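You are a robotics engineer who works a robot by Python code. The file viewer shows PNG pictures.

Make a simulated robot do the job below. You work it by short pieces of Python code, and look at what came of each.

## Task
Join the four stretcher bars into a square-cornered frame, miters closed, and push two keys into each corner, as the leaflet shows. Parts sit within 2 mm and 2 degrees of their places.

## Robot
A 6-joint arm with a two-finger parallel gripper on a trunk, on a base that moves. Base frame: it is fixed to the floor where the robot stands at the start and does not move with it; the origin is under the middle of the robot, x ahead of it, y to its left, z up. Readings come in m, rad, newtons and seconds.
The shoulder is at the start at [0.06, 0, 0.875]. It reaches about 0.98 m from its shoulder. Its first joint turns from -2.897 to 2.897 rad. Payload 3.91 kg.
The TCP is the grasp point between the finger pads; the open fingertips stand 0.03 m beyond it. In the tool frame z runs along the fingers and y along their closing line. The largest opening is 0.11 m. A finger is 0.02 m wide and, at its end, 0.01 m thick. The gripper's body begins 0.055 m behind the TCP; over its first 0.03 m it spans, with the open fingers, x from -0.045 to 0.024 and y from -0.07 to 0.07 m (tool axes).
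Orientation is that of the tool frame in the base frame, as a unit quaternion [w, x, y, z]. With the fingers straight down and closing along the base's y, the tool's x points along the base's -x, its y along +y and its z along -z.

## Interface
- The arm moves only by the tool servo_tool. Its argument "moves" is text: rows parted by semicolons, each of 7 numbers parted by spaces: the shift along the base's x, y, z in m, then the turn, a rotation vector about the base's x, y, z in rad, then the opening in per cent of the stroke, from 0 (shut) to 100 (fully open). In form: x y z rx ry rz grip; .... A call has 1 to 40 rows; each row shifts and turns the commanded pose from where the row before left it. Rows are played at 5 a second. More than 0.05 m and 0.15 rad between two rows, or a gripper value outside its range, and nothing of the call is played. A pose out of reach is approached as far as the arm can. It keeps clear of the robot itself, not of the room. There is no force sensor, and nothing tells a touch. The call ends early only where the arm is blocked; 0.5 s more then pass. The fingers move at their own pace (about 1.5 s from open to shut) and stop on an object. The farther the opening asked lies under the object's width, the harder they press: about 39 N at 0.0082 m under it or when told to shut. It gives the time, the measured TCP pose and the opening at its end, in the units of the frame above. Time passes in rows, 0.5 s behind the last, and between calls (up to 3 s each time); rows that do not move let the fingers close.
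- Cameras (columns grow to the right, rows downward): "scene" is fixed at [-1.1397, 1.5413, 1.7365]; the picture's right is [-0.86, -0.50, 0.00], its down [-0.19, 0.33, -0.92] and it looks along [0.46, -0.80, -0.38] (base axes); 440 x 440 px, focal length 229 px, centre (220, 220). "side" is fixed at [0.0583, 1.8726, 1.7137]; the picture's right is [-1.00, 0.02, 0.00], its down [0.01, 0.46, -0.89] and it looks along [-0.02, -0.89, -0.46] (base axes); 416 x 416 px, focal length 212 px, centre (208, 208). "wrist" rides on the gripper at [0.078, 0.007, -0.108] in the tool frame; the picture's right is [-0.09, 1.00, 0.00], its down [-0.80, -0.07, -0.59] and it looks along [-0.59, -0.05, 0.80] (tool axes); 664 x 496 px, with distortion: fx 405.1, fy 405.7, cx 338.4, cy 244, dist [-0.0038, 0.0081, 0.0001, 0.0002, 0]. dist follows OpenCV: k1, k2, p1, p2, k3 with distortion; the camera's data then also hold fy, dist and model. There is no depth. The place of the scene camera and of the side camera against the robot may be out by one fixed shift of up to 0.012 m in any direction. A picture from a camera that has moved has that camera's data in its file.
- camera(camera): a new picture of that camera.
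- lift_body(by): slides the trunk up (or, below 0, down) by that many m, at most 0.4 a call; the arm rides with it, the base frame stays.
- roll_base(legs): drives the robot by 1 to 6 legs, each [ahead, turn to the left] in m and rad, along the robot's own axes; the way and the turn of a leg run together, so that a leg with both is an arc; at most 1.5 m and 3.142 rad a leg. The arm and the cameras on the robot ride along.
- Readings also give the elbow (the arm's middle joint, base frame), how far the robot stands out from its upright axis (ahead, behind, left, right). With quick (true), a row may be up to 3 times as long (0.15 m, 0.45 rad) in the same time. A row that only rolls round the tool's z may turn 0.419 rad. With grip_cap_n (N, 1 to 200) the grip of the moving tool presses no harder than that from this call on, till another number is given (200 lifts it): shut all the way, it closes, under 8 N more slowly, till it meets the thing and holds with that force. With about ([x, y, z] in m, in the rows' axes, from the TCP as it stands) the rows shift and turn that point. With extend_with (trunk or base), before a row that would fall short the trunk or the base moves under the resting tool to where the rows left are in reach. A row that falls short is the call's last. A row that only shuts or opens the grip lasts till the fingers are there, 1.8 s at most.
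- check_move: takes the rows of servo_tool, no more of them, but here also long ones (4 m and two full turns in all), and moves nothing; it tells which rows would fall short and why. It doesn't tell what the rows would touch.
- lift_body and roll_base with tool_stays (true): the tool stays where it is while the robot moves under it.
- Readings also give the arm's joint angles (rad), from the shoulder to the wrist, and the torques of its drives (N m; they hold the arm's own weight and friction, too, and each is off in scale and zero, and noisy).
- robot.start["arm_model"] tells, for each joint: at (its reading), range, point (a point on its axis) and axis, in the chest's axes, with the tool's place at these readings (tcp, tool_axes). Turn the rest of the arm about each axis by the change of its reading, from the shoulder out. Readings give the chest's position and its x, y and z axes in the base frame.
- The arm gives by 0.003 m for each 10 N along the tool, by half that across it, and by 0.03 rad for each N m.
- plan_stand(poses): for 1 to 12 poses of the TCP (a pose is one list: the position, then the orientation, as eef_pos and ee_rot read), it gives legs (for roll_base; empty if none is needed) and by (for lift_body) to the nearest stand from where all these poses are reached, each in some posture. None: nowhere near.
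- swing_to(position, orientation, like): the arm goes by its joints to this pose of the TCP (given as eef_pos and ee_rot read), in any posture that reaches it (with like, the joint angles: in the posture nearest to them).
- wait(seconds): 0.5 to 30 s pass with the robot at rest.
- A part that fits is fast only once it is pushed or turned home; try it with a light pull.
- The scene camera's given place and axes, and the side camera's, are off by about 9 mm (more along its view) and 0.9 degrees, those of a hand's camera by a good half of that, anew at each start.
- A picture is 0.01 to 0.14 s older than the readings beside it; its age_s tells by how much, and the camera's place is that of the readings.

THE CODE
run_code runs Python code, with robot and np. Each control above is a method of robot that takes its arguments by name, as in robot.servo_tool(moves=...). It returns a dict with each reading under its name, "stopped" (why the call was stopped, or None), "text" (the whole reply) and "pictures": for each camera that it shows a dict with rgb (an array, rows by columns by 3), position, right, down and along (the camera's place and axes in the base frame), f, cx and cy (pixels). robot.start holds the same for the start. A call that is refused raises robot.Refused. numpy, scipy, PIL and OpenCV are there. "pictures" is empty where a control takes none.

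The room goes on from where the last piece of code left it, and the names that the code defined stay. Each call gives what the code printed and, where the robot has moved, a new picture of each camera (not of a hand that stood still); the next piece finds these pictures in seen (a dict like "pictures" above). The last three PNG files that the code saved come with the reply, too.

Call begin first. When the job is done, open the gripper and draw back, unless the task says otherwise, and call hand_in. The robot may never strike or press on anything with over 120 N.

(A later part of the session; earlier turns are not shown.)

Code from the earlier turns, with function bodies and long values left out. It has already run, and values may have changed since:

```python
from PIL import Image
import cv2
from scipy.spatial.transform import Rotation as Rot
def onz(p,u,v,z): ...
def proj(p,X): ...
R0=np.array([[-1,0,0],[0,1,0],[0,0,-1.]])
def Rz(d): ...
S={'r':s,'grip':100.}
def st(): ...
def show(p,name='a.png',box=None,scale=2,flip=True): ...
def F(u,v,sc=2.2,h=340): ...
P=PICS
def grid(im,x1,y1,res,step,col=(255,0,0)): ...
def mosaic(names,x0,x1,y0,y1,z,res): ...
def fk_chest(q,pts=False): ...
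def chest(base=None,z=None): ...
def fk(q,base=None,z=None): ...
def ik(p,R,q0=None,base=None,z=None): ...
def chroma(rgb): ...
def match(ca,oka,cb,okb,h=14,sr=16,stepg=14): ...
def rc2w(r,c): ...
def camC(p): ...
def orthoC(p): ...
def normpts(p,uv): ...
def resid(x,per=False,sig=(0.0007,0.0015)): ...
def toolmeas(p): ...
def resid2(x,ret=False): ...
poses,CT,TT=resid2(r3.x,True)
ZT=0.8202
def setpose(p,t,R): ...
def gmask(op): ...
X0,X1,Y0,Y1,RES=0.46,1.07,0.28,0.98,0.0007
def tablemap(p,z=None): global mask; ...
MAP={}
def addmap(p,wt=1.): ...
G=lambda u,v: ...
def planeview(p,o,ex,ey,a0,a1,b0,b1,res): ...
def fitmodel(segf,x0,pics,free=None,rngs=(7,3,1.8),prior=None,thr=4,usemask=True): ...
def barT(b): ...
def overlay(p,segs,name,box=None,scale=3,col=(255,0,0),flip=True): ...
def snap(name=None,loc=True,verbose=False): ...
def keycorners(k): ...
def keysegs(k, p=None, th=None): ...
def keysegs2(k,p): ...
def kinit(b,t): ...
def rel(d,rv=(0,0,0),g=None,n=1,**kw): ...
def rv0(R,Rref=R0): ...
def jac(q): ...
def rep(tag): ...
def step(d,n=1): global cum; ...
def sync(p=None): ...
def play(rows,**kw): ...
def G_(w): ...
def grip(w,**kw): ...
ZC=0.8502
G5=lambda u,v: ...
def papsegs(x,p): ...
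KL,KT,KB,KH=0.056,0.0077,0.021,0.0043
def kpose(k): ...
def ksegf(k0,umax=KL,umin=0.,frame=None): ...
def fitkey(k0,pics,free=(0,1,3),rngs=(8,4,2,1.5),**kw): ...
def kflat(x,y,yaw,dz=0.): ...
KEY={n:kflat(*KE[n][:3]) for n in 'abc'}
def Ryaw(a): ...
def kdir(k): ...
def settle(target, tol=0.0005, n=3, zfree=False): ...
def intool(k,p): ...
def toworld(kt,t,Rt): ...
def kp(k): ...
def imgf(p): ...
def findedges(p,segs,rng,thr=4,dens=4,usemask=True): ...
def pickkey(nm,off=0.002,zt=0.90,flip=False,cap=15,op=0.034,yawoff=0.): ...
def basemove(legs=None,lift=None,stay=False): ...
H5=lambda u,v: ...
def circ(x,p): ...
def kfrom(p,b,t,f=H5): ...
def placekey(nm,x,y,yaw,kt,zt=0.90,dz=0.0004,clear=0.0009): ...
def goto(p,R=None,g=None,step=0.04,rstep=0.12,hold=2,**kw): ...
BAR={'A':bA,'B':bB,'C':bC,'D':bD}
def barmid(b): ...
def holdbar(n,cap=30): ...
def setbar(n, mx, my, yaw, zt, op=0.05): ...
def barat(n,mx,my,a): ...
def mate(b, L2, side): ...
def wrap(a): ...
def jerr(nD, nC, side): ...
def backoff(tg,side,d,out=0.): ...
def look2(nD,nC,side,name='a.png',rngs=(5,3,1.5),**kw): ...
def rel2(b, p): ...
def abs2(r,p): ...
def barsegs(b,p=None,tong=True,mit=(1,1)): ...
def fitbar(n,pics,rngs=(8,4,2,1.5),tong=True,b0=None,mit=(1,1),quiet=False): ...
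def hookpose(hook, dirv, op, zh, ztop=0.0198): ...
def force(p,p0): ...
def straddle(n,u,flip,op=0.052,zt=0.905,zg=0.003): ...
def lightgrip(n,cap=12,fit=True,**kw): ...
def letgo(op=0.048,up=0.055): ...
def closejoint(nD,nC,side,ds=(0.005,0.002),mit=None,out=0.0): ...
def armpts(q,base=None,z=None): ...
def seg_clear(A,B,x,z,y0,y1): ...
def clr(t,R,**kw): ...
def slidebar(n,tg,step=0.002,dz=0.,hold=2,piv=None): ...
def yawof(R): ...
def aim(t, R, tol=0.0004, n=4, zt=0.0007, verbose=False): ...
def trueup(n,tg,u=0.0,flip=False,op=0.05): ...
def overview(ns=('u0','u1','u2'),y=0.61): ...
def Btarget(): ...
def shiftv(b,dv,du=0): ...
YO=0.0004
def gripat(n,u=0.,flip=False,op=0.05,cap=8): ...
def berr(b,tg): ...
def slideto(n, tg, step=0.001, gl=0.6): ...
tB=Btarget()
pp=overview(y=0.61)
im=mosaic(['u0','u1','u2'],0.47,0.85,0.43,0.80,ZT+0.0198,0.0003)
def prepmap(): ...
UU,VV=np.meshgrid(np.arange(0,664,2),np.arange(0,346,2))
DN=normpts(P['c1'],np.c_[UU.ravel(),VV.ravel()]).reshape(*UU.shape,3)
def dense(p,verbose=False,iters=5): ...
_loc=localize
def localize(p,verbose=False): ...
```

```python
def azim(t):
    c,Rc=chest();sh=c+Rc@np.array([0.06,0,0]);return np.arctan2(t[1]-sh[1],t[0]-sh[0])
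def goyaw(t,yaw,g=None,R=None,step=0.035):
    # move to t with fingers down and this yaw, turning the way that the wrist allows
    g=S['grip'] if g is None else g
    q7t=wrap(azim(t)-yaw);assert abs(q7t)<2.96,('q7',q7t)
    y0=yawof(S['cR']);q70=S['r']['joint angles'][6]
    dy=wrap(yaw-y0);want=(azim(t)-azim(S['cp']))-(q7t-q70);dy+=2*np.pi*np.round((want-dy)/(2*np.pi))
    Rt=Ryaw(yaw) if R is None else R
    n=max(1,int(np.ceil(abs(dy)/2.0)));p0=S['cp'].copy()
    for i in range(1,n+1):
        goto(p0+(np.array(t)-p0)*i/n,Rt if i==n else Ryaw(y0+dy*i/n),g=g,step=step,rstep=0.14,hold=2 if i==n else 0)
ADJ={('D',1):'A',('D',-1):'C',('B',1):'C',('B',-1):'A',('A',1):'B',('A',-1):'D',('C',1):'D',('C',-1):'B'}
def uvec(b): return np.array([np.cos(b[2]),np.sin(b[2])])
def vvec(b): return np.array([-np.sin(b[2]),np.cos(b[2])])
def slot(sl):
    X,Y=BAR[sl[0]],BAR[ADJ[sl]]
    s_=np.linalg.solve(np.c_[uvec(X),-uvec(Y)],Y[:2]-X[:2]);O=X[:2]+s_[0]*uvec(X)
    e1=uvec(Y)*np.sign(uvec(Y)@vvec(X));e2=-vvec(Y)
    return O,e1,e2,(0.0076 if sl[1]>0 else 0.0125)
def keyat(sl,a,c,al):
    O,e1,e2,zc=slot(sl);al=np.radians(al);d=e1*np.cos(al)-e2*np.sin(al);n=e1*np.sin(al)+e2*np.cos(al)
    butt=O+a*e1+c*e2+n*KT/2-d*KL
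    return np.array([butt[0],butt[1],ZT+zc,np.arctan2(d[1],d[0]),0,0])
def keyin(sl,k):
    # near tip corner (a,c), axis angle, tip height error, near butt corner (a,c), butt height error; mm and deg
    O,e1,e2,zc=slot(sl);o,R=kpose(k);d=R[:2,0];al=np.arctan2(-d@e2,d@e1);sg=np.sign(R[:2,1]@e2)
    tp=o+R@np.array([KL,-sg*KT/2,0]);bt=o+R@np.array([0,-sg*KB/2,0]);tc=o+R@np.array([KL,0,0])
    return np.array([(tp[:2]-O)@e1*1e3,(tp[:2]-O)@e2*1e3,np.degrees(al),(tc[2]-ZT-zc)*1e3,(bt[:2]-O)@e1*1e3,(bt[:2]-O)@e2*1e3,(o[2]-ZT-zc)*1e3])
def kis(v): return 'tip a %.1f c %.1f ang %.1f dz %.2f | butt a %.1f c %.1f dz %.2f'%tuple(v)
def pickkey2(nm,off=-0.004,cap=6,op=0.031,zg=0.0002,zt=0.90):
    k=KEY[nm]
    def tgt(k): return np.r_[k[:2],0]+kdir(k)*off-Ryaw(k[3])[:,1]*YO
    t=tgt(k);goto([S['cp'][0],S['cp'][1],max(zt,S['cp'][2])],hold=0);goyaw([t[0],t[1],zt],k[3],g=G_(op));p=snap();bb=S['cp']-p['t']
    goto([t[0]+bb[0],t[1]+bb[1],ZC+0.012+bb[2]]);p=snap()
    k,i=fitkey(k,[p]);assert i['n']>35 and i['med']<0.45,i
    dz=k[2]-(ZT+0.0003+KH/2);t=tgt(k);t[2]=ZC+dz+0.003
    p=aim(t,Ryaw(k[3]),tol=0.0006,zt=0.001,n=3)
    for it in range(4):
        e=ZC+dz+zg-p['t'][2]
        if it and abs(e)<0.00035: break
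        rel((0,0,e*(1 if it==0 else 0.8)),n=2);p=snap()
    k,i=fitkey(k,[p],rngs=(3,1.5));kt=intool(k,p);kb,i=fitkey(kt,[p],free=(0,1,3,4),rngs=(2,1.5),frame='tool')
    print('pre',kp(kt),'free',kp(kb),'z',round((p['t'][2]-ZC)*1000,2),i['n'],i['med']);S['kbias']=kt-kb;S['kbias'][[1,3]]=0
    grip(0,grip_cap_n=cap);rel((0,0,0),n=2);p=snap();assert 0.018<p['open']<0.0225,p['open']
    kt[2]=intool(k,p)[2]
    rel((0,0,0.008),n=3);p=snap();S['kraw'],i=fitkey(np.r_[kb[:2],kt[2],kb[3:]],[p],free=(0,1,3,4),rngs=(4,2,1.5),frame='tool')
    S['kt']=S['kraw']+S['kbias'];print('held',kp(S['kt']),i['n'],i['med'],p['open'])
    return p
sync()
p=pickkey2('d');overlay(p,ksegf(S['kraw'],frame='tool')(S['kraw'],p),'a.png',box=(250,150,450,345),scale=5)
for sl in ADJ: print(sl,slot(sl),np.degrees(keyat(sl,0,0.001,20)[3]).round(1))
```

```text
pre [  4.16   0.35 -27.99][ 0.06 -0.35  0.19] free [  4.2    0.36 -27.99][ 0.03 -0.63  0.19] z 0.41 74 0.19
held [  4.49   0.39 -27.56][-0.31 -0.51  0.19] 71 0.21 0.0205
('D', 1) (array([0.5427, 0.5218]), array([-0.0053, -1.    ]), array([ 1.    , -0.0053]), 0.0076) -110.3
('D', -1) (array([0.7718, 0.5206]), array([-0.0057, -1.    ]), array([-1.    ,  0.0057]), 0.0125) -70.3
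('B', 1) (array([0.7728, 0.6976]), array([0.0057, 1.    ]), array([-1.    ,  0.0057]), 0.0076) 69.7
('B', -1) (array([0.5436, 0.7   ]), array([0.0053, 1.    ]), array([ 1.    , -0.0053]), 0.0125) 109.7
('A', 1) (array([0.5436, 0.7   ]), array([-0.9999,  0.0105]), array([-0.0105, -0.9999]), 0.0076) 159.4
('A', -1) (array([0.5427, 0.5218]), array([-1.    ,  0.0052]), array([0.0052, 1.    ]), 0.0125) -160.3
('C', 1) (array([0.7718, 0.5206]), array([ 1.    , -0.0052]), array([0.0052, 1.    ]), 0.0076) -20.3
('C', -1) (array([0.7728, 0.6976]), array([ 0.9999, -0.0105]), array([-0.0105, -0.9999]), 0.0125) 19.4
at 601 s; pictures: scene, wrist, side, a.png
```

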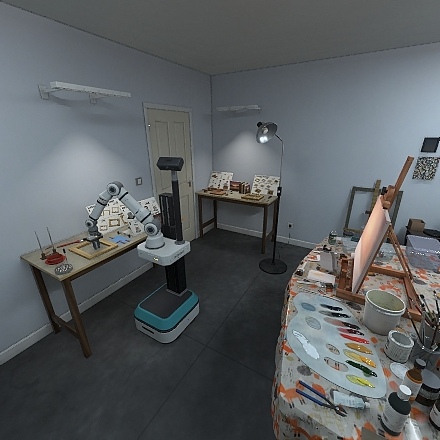

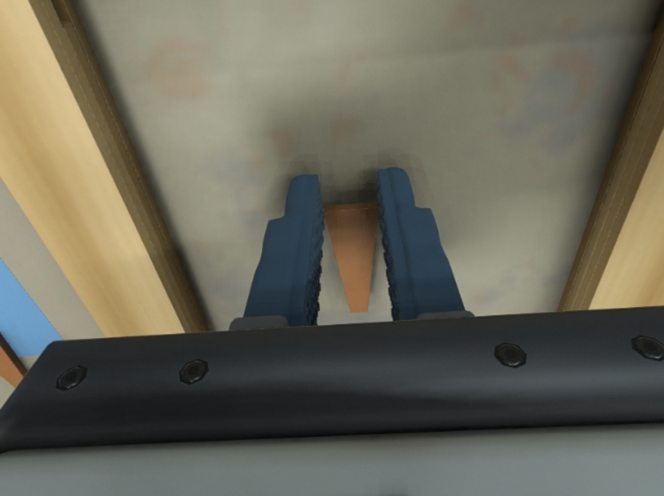

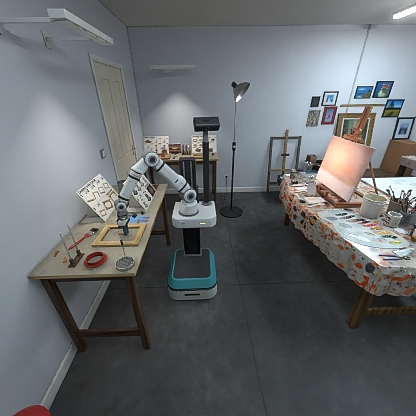

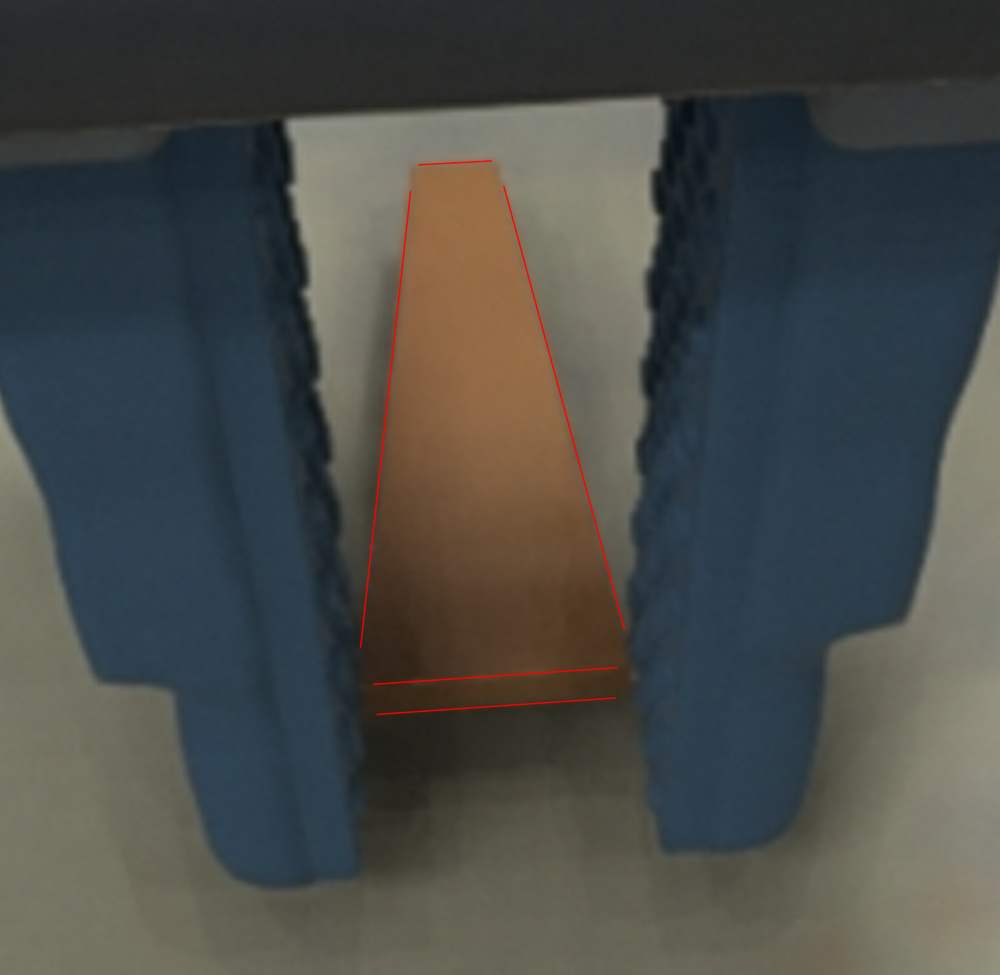

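```python
def toolfor(k,kt):
    # fingers stay vertical; put the key's tip at the wanted height
    R=Ryaw(k[3]-kt[3]);Rb=R@R0.T;o,Rk=kpose(kt);tip=o+Rk@np.array([KL,0,0]);o2,R2=kpose(k)
    return o2+R2@np.array([KL,0,0])-Rb@tip,R
def keynow(p,umax=KL,refit=True):
    if refit:
        kr,i=fitkey(S['kraw'],[p],free=(0,1,3,4) if umax>=KL else (0,1,3),rngs=(2.5,1.5),frame='tool',umax=umax)
        S['kraw']=kr;S['kt']=kr+S['kbias']
    return toworld(S['kt'],p['t'],p['Rt'])
def slotsegs(sl):
    O,e1,e2,zc=slot(sl);W_=lambda a,c,z:np.r_[O+a*e1+c*e2,ZT+z];c=[W_(0,0,zc-.0026),W_(0,.0135,zc-.0026),W_(0,.0135,zc+.0026),W_(0,0,zc+.0026)]
    return [(c[i],c[(i+1)%4]) for i in range(4)]+[(W_(0,0,.0198),W_(0,.06,.0198)),(W_(0,0,.0198),W_(-.1,0,.0198)),(W_(0,0,.0003),W_(0,.06,.0003))]
sl=('D',-1)
t,R=toolfor(keyat(sl,-0.012,0.004,20),S['kt'])
goto([S['cp'][0],S['cp'][1],0.885],hold=0);goyaw([t[0],t[1],0.885],yawof(R));p=snap();bb=S['cp']-p['t']
goto(t+bb,step=0.008);p=aim(t,R,verbose=True,zt=0.0005)
k=keynow(p);print(kis(keyin(sl,k)),kp(S['kt']))
overlay(p,slotsegs(sl),'a.png',box=(200,150,500,345),scale=5);show(p,'b.png',box=(200,150,500,345),scale=5)
```

```text
aim [-1.02 -1.07 -0.29] [ 0.17  0.42 -0.03] 49
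  aim [ 0.69 -0.08  0.61] [ 0.07  0.13 -0.04] 50
  aim [-0.03  0.71 -0.1 ] [ 0.04  0.12 -0.05] 50
  aim [ 0.25 -0.15  0.21] [ 0.07  0.12 -0.05] 48
tip a -12.1 c 4.2 ang 20.0 dz 0.09 | butt a -67.0 c 17.1 dz 0.30 [  4.51   0.38 -27.56][-0.34 -0.32  0.19]
at 607 s; pictures: scene, wrist, side, a.png, b.png
```

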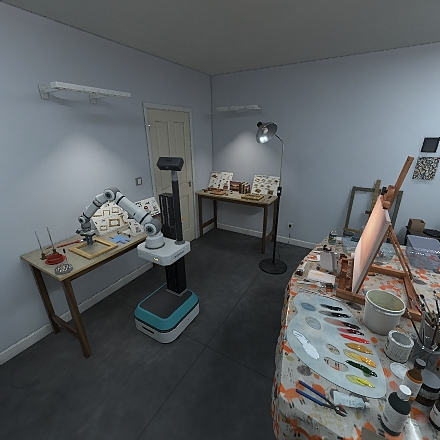

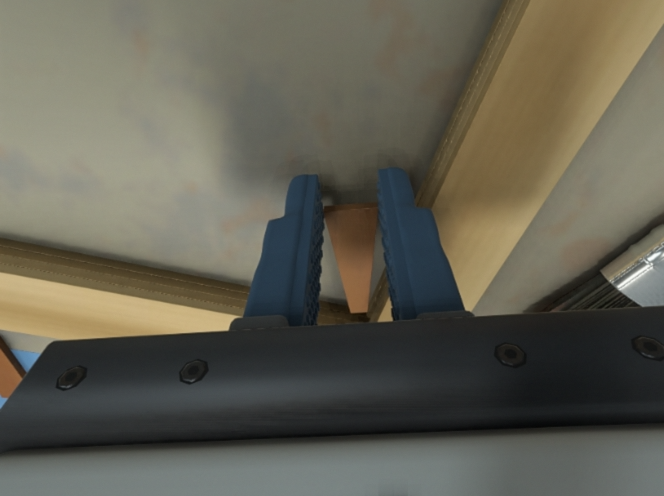

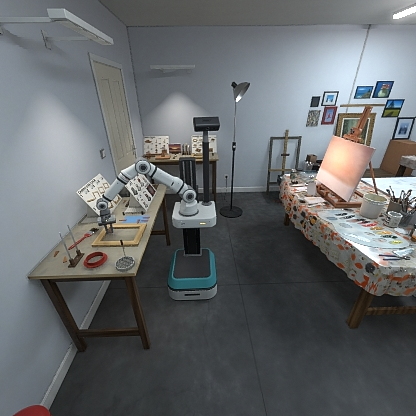

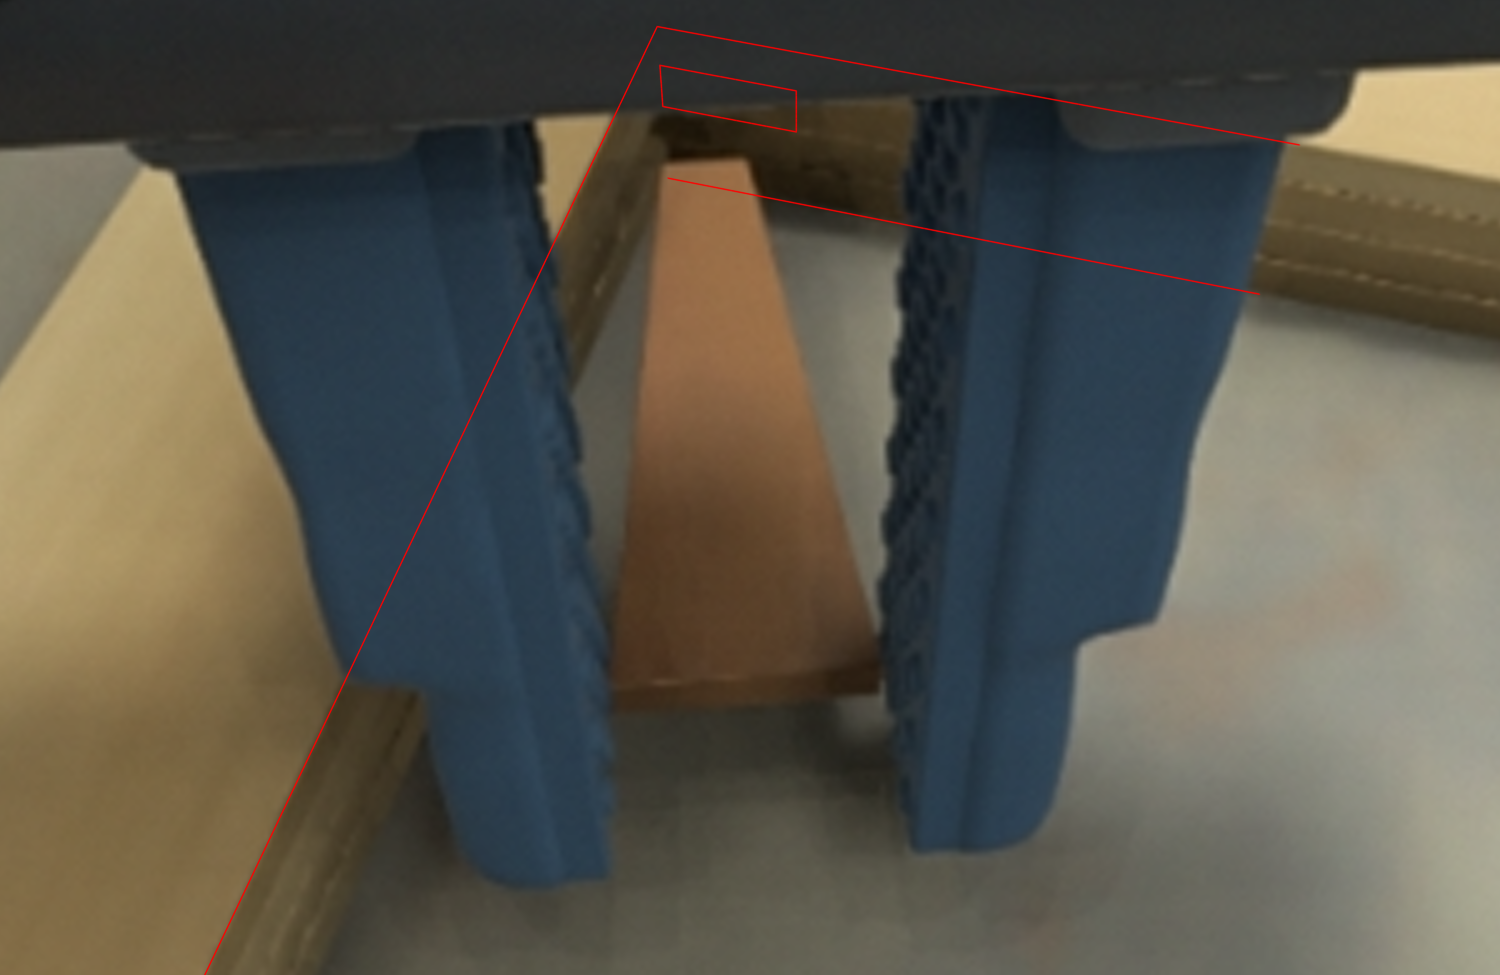

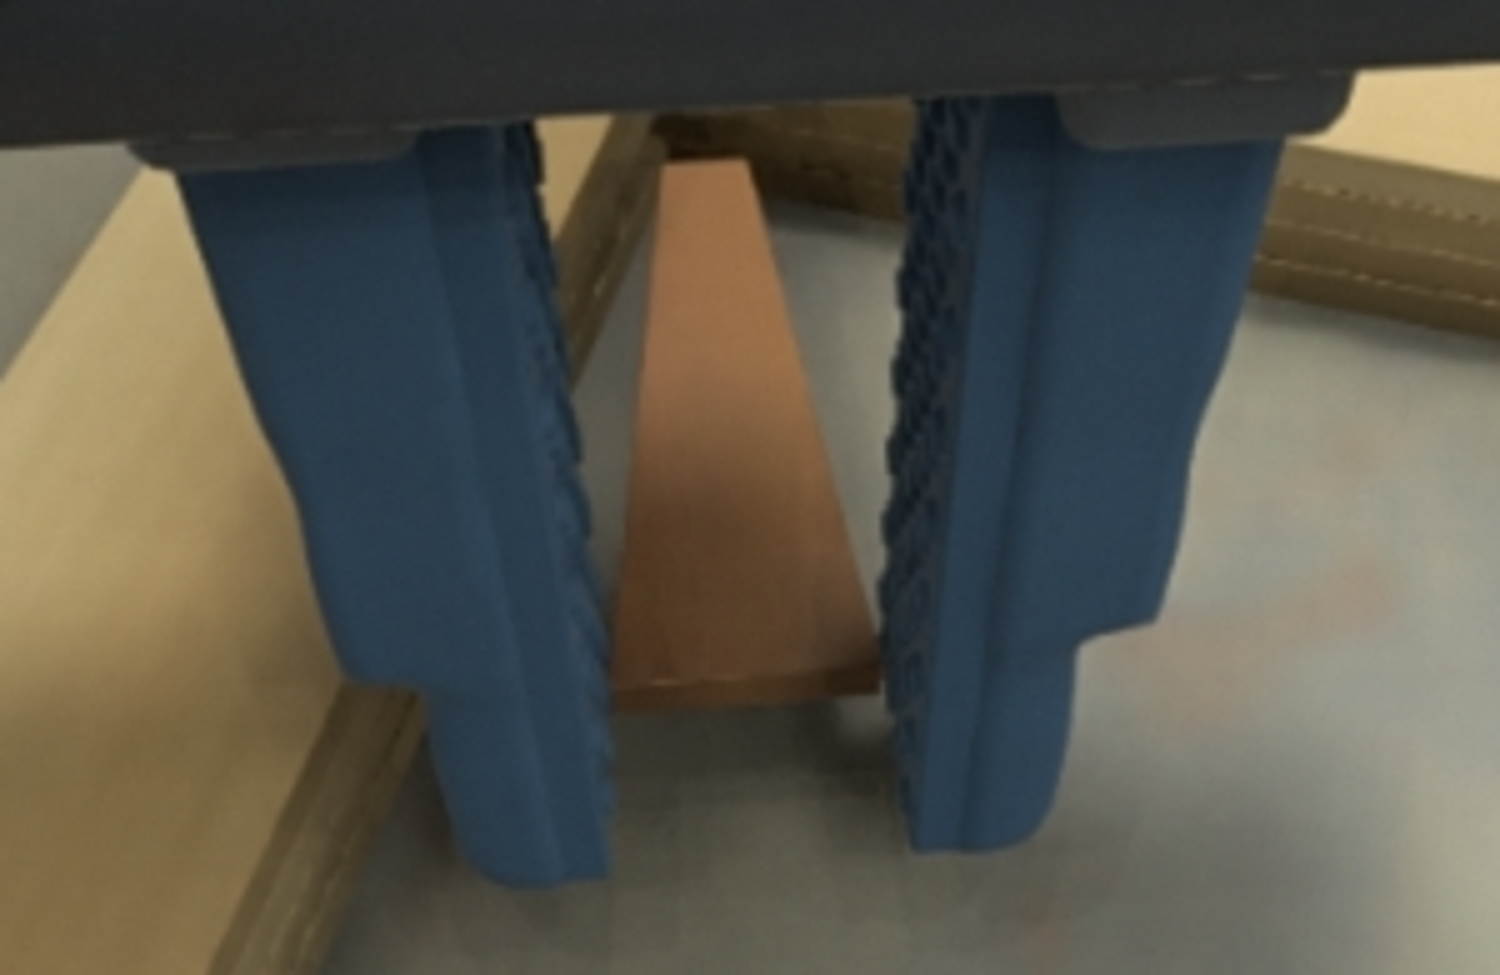

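```python
def barshift(p,n):
    b=BAR[n];out=0.
    for rng in(7,2.5):
        bb=shiftv(b,out);sg=barsegs(bb,None,False,(0,0));E=findedges(p,sg,rng,thr=6)
        if len(E)<6: return np.nan
        W_=np.array([onz(p,e[2],e[3],ZT+b[5]) for e in E]);v=(W_[:,:2]-bb[:2])@vvec(b)-np.where(E[:,0]<4,0,b[4]);out+=np.median(v)
    return out*1000
def kstep(sl,a,c,al=20,dz=0.,gl=0.6,gz=0.7,step=0.001,umax=KL,refit=True,quiet=False):
    p=S['p'];k=toworld(S['kt'],p['t'],p['Rt']);v=keyin(sl,k);O,e1,e2,zc=slot(sl)
    d=np.r_[e1*(a-v[0])+e2*(c-v[1])*gl,(dz-v[3])*gz]/1000
    n=max(1,int(np.ceil(np.linalg.norm(d)/step)));play([list(d/n)+[0,0,0,S['grip']]]*n+[[0]*6+[S['grip']]])
    p=snap();v=keyin(sl,keynow(p,umax,refit));sx,sy=barshift(p,sl[0]),barshift(p,ADJ[sl])
    if not quiet: print(kis(v),'| X %.2f Y %.2f'%(sx,sy),'| pitch %.2f yaw %.2f x %.2f'%(np.degrees(S['kt'][4]),np.degrees(S['kt'][3]),S['kt'][0]*1e3))
    return v,sx,sy
v,sx,sy=kstep(sl,-8,2,gl=0.9);v,sx,sy=kstep(sl,-4.5,1.6)
for i in range(5):
    if abs(v[3])<0.25 and abs(v[1]-1.6)<0.7: break
    v,sx,sy=kstep(sl,-4.5,1.6)
overlay(S['p'],slotsegs(sl),'a.png',box=(280,230,440,345),scale=8)
```

```text
tip a -8.4 c 1.9 ang 20.1 dz 0.19 | butt a -63.3 c 14.9 dz 0.47 | X 0.16 Y -0.04 | pitch -0.35 yaw -0.31 x 4.55
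tip a -3.4 c 1.3 ang 20.1 dz -0.51 | butt a -58.2 c 14.3 dz -0.10 | X 0.27 Y -0.05 | pitch -0.48 yaw -0.31 x 4.54
tip a -5.4 c 2.3 ang 20.0 dz 0.29 | butt a -60.2 c 15.2 dz 0.60 | X 0.24 Y -0.11 | pitch -0.44 yaw -0.32 x 4.54
tip a -4.5 c 1.8 ang 20.1 dz 0.10 | butt a -59.4 c 14.7 dz 0.45 | X 0.28 Y -0.08 | pitch -0.45 yaw -0.28 x 4.54
at 611 s; pictures: scene, wrist, side, a.png
```

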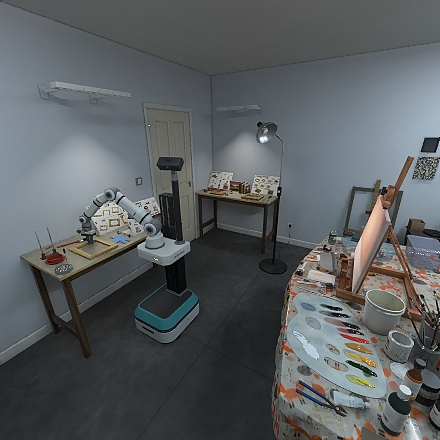

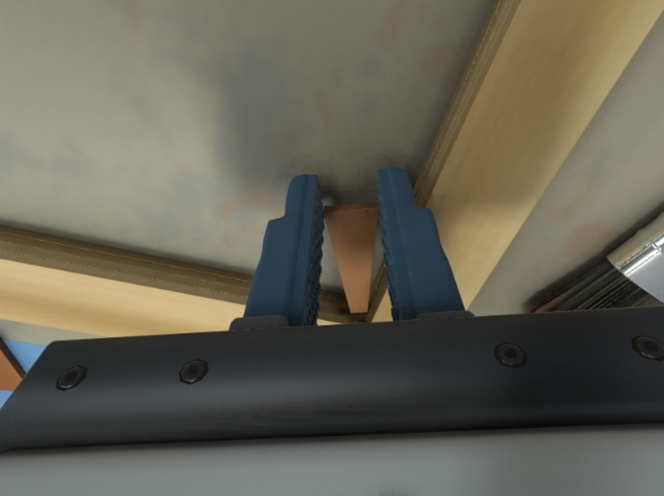

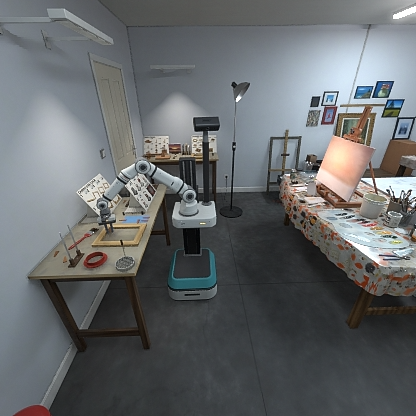

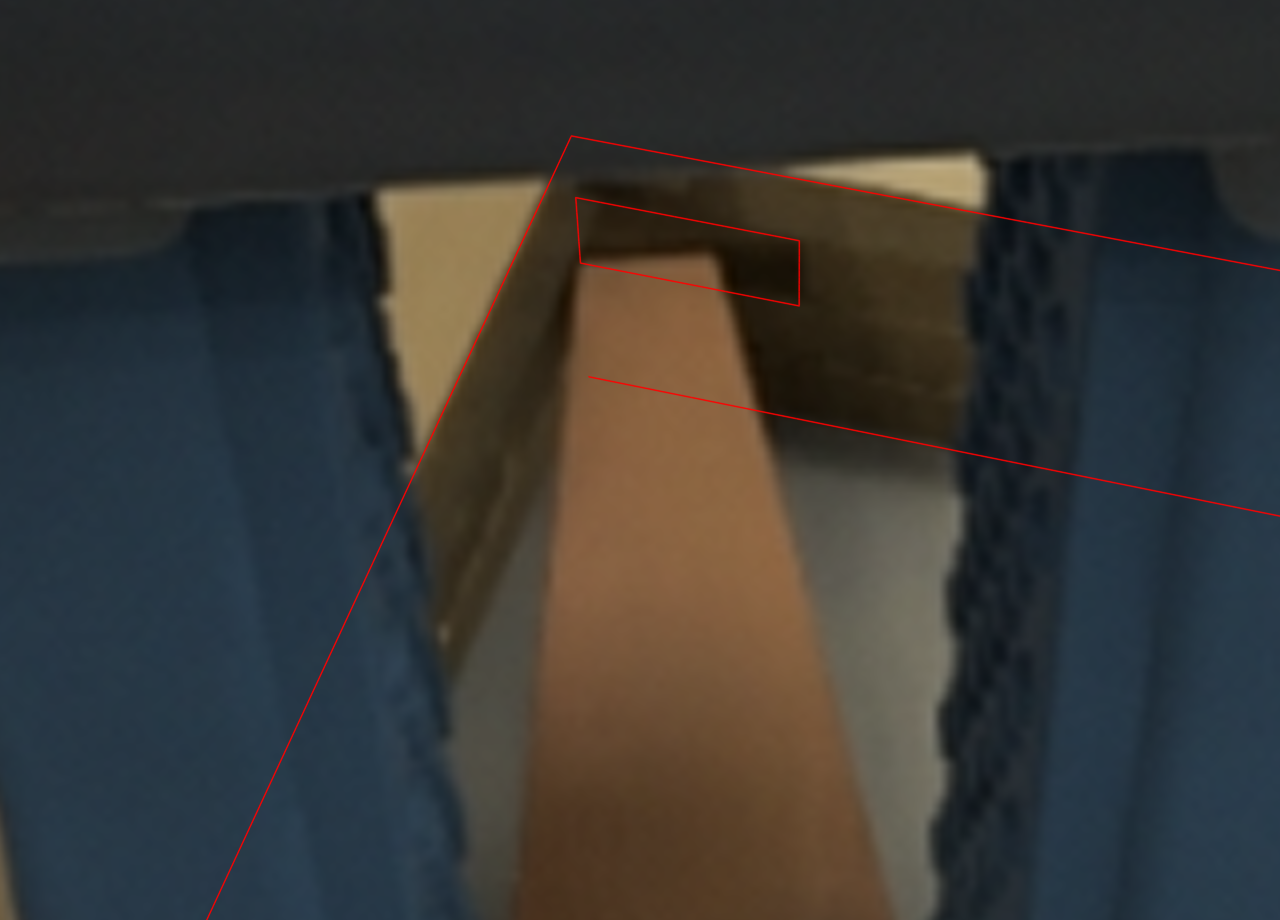

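```python
v,sx,sy=kstep(sl,-1.2,1.6,step=0.004,umax=0.048)
if sx<0.7: v,sx,sy=kstep(sl,1.5,1.4,step=0.0015,umax=0.046)
show(S['p'],'a.png',box=(280,230,440,345),scale=8)
```

```text
tip a -0.7 c 0.9 ang 20.0 dz 0.59 | butt a -55.6 c 13.8 dz 0.98 | X 0.31 Y -0.06 | pitch -0.45 yaw -0.37 x 4.54
tip a 1.3 c 2.0 ang 19.9 dz 0.19 | butt a -53.7 c 14.8 dz 0.53 | X 0.31 Y -0.07 | pitch -0.45 yaw -0.45 x 4.53
at 612 s; pictures: scene, wrist, side, a.png
```

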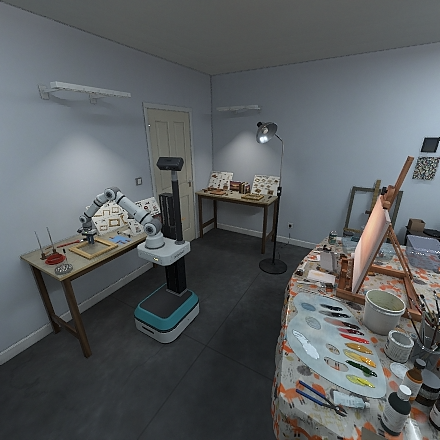

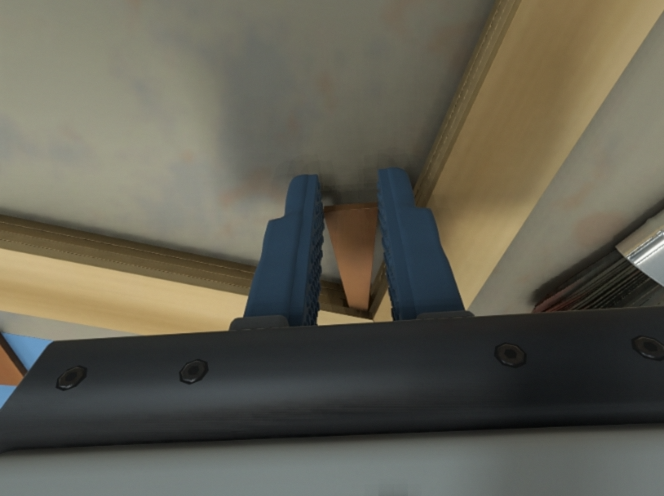

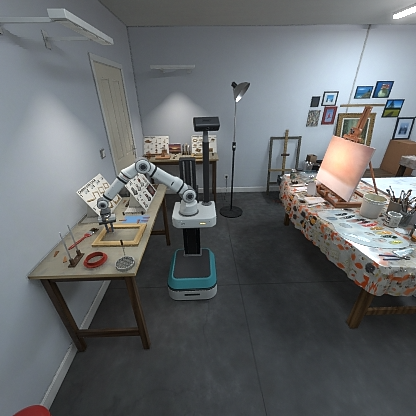

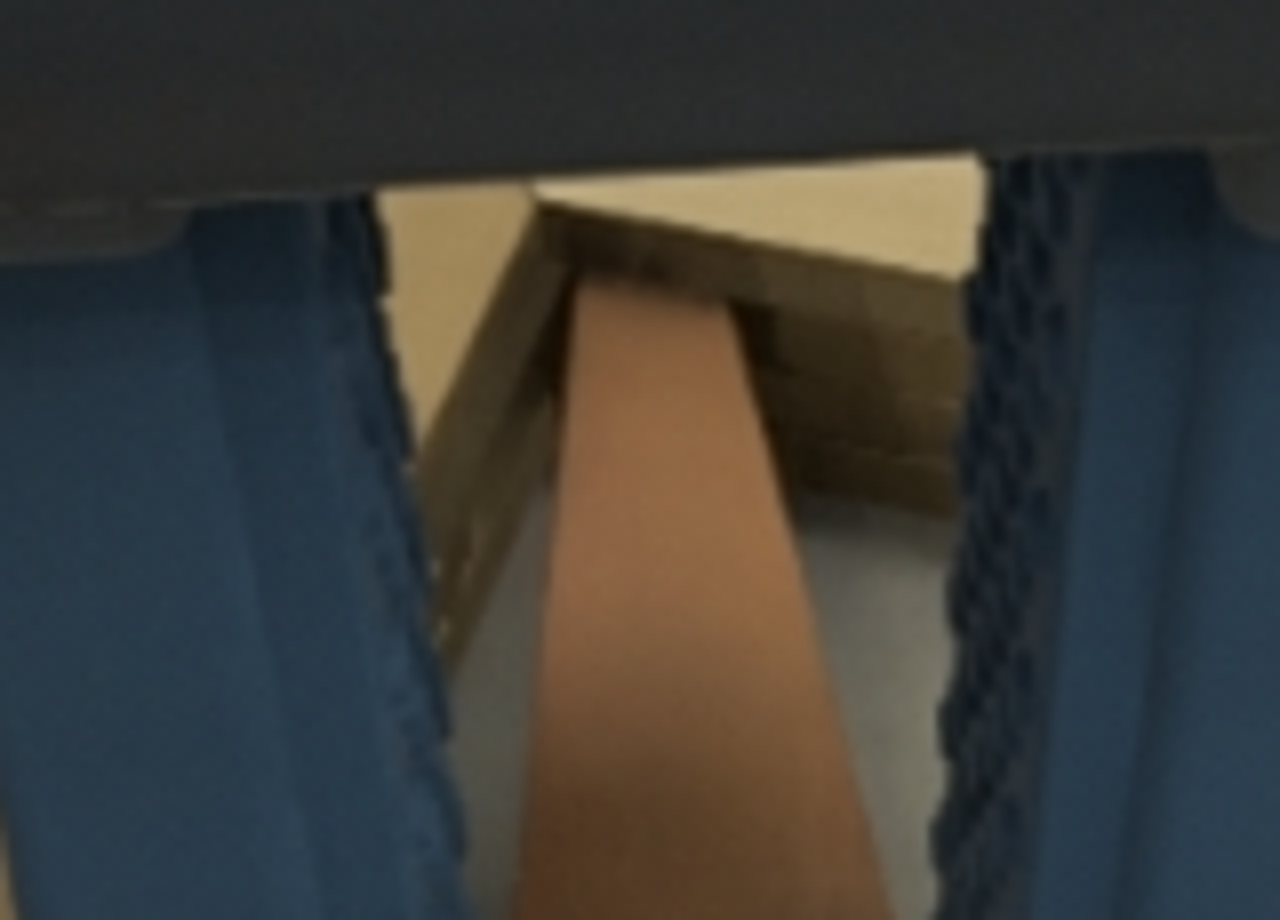

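```python
v,sx,sy=kstep(sl,4.5,1.1,umax=0.042)
v,sx,sy=kstep(sl,7.0,0.9,umax=0.040)
if v[0]<6.2: v,sx,sy=kstep(sl,7.0,0.9,umax=0.040)
show(S['p'],'a.png',box=(260,160,460,345),scale=5)
grip(0.024);p=snap();print(p['open'],barshift(p,'D'),barshift(p,'C'))
show(p,'b.png',box=(260,160,460,345),scale=5)
```

```text
tip a 5.2 c 1.9 ang 19.9 dz -0.34 | butt a -49.7 c 14.7 dz -0.01 | X 0.35 Y -0.05 | pitch -0.45 yaw -0.40 x 4.55
tip a 6.1 c 1.2 ang 20.0 dz 0.42 | butt a -48.8 c 14.1 dz 0.78 | X 0.58 Y -0.07 | pitch -0.45 yaw -0.36 x 4.54
tip a 7.2 c 0.4 ang 20.0 dz -0.05 | butt a -47.7 c 13.3 dz 0.32 | X 0.56 Y -0.09 | pitch -0.45 yaw -0.39 x 4.54
0.0236 0.5465841896022141 -0.06571911109162776
at 615 s; pictures: scene, wrist, side, a.png, b.png
```

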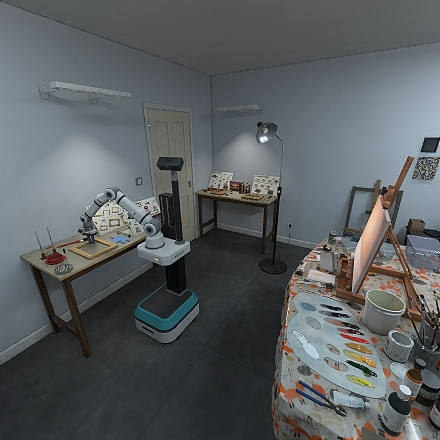

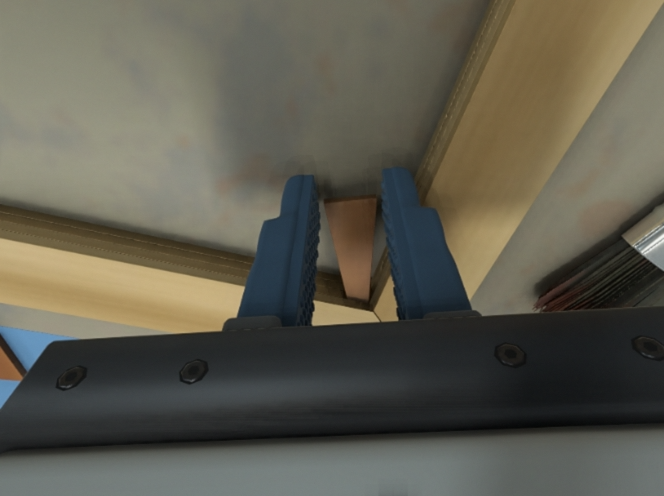

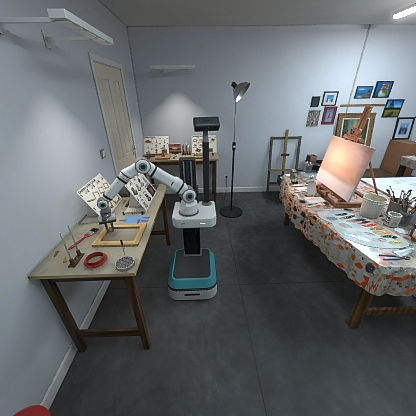

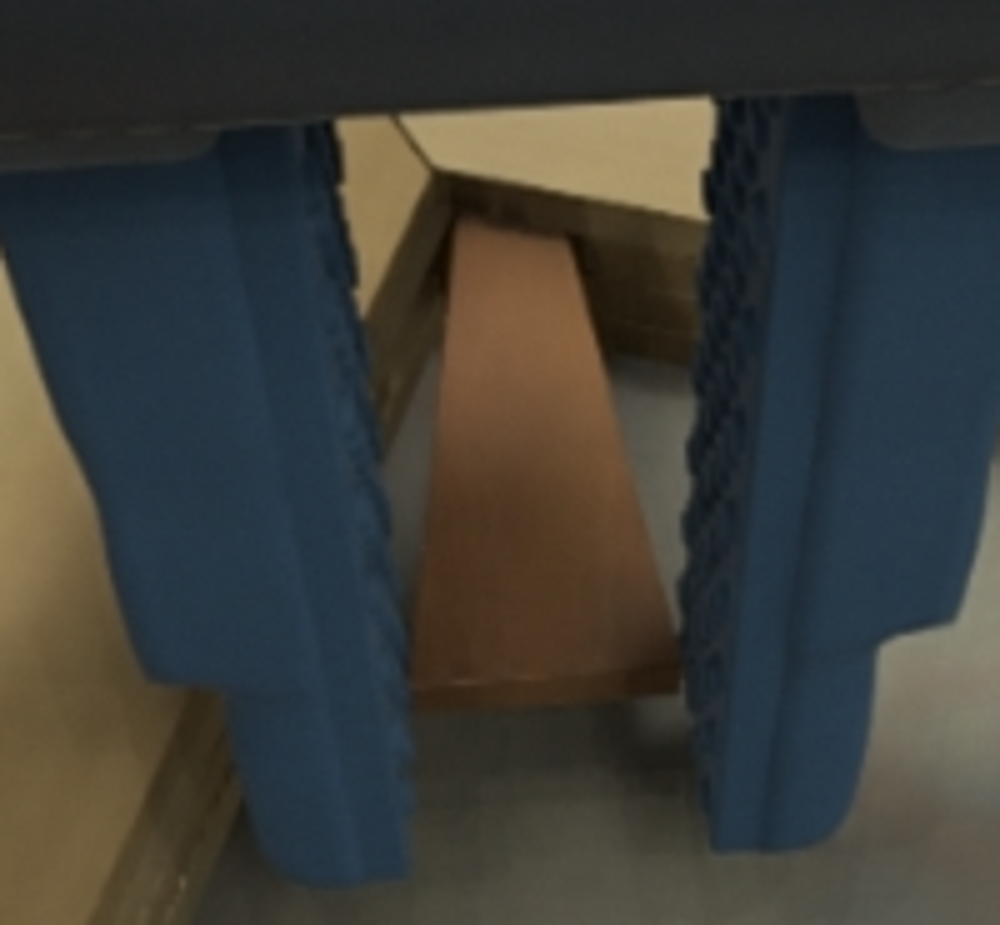

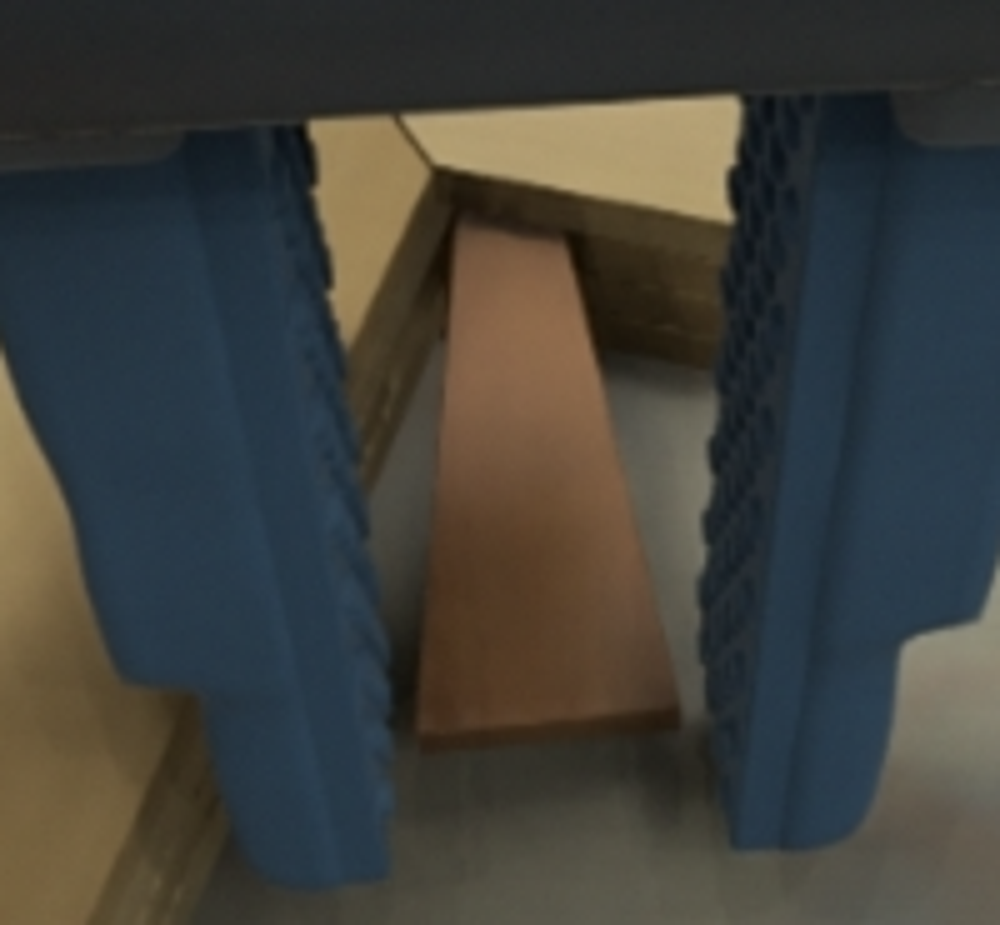

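```python
KS={}   # slot -> (a,c,angle,droop) in m and rad
def slotkey(sl,x):
    O,e1,e2,zc=slot(sl);a,c,al,ph=x[:4]
    d=np.array([np.cos(al),-np.sin(al)]);n=np.array([np.sin(al),np.cos(al)]);tn=np.array([a,c]);tf=tn+n*KT;bc=tn+n*KT/2-d*KL
    pl=[tn,tf,bc+n*KB/2,bc-n*KB/2]  # near tip, far tip, far butt, near butt
    def W_(q,h): return np.r_[O+e1*(q[0]*np.cos(ph)-h*np.sin(ph))+e2*q[1],ZT+zc-0.0026+q[0]*np.sin(ph)+h*np.cos(ph)]
    return np.array([W_(q,KH) for q in pl]),np.array([W_(q,0) for q in pl])
def hidden(p,X,sl,mg=0.0008):
    o=p['position']
    for n,b in BAR.items():
        h=o+(X-o)*(ZT+b[5]-o[2])/(X[2]-o[2]);u=(h[:2]-b[:2])@uvec(b);v=(h[:2]-b[:2])@vvec(b)
        if abs(u)<b[3]/2 and -mg<v<b[4]: return True
    if sl[1]>0:
        ot=(ADJ[sl],-1)
        if ot in KS:
            top,_=slotkey(ot,KS[ot]);poly=proj(p,top).astype(np.float32)
            if cv2.pointPolygonTest(poly,tuple(map(float,proj(p,X)[0])),True)>-3: return True
    return False
def sksegf(sl,x0):
    cache={}
    def sf(x,p):
        if id(p) not in cache:
            top,bot=slotkey(sl,x0);cen=top.mean(0);L_=[]
            for i,j,n_ in[(1,2,9),(2,3,3),(3,0,9)]:
                nn=np.cross(top[j]-top[i],[0,0,1.]);nn/=np.linalg.norm(nn);nn*=np.sign(nn@(top[i]-cen))
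                for m in range(n_):
                    f0,f1=0.04+0.92*m/n_,0.04+0.92*(m+1)/n_;X=top[i]+(top[j]-top[i])*(f0+f1)/2;v=p['position']-X;v/=np.linalg.norm(v)
                    O,e1,e2,zc=slot(sl)
                    if (X[:2]-O)@e1>-0.003 or (i==3 and (X[:2]-O)@e2<0.0015): continue
                    for lv in([0] if nn@v<0.05 else [0,1] if nn@v>0.28 else [1]):
                        if not hidden(p,X-[0,0,KH*lv],sl): L_.append((lv,i,j,f0,f1))
            cache[id(p)]=L_
        tb=slotkey(sl,x)
        return [(tb[lv][i]+(tb[lv][j]-tb[lv][i])*f0,tb[lv][i]+(tb[lv][j]-tb[lv][i])*f1) for lv,i,j,f0,f1 in cache[id(p)]]
    return sf
def fitslotkey(sl,pics,x0=None,rngs=(6,3,1.5),free=(0,1,2,3),prior=(0.004,0.003,0.1,0.02),usemask=True):
    x=np.array(KS[sl] if x0 is None else x0,float);x00=x.copy()
    for r_ in rngs: x,i=fitmodel(sksegf(sl,x),x,pics,free=list(free),rngs=(r_,),prior=list(prior),usemask=usemask)
    KS[sl]=x;return x,i
def skinfo(sl,x=None):
    x=KS[sl] if x is None else x;O,e1,e2,zc=slot(sl);top,bot=slotkey(sl,x);nb=(top[3]+bot[3])/2;fb=(top[2]+bot[2])/2
    return np.array([(nb[:2]-O)@e1,(nb[:2]-O)@e2,nb[2]-ZT,(fb[:2]-O)@e1,(fb[:2]-O)@e2])*1000
def sks(sl): x=KS[sl];return 'tip a %.1f c %.1f ang %.1f droop %.1f'%(x[0]*1e3,x[1]*1e3,np.degrees(x[2]),np.degrees(x[3]))+' | near butt a %.1f c %.1f z %.1f far a %.1f c %.1f'%tuple(skinfo(sl))
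pv1=S['p']
rel((0,0,0.012),n=4);rel((0,0,0.02),n=2,g=G_(0.05));pv2=snap()
O,e1,e2,zc=slot(sl)
def pushyaw(sl,al=6.75):
    O,e1,e2,zc=slot(sl);al=np.radians(al);d=e1*np.cos(al)-e2*np.sin(al);return np.arctan2(-d[1],-d[0])
tp=np.r_[O-0.062*e1+0.025*e2,0.885];goyaw(tp,pushyaw(sl,13),g=0);pv3=snap()
x,i=fitslotkey(sl,[pv2,pv3],[0.007,0.0004,np.radians(20),0.11],prior=(0.004,0.003,0.1,0.1));print(sks(sl),i)
overlay(pv3,sksegf(sl,x)(x,pv3),'a.png',box=(150,0,550,300),scale=3.5)
```

```text
tip a 7.1 c 0.4 ang 20.1 droop 7.7 | near butt a -47.6 c 13.4 z 5.6 far a -40.5 c 33.1 {'n': 190, 'med': 0.24, 'sd': array([0.04, 0.06, 2.12, 1.95])}
at 623 s; pictures: scene, wrist, side, a.png
```

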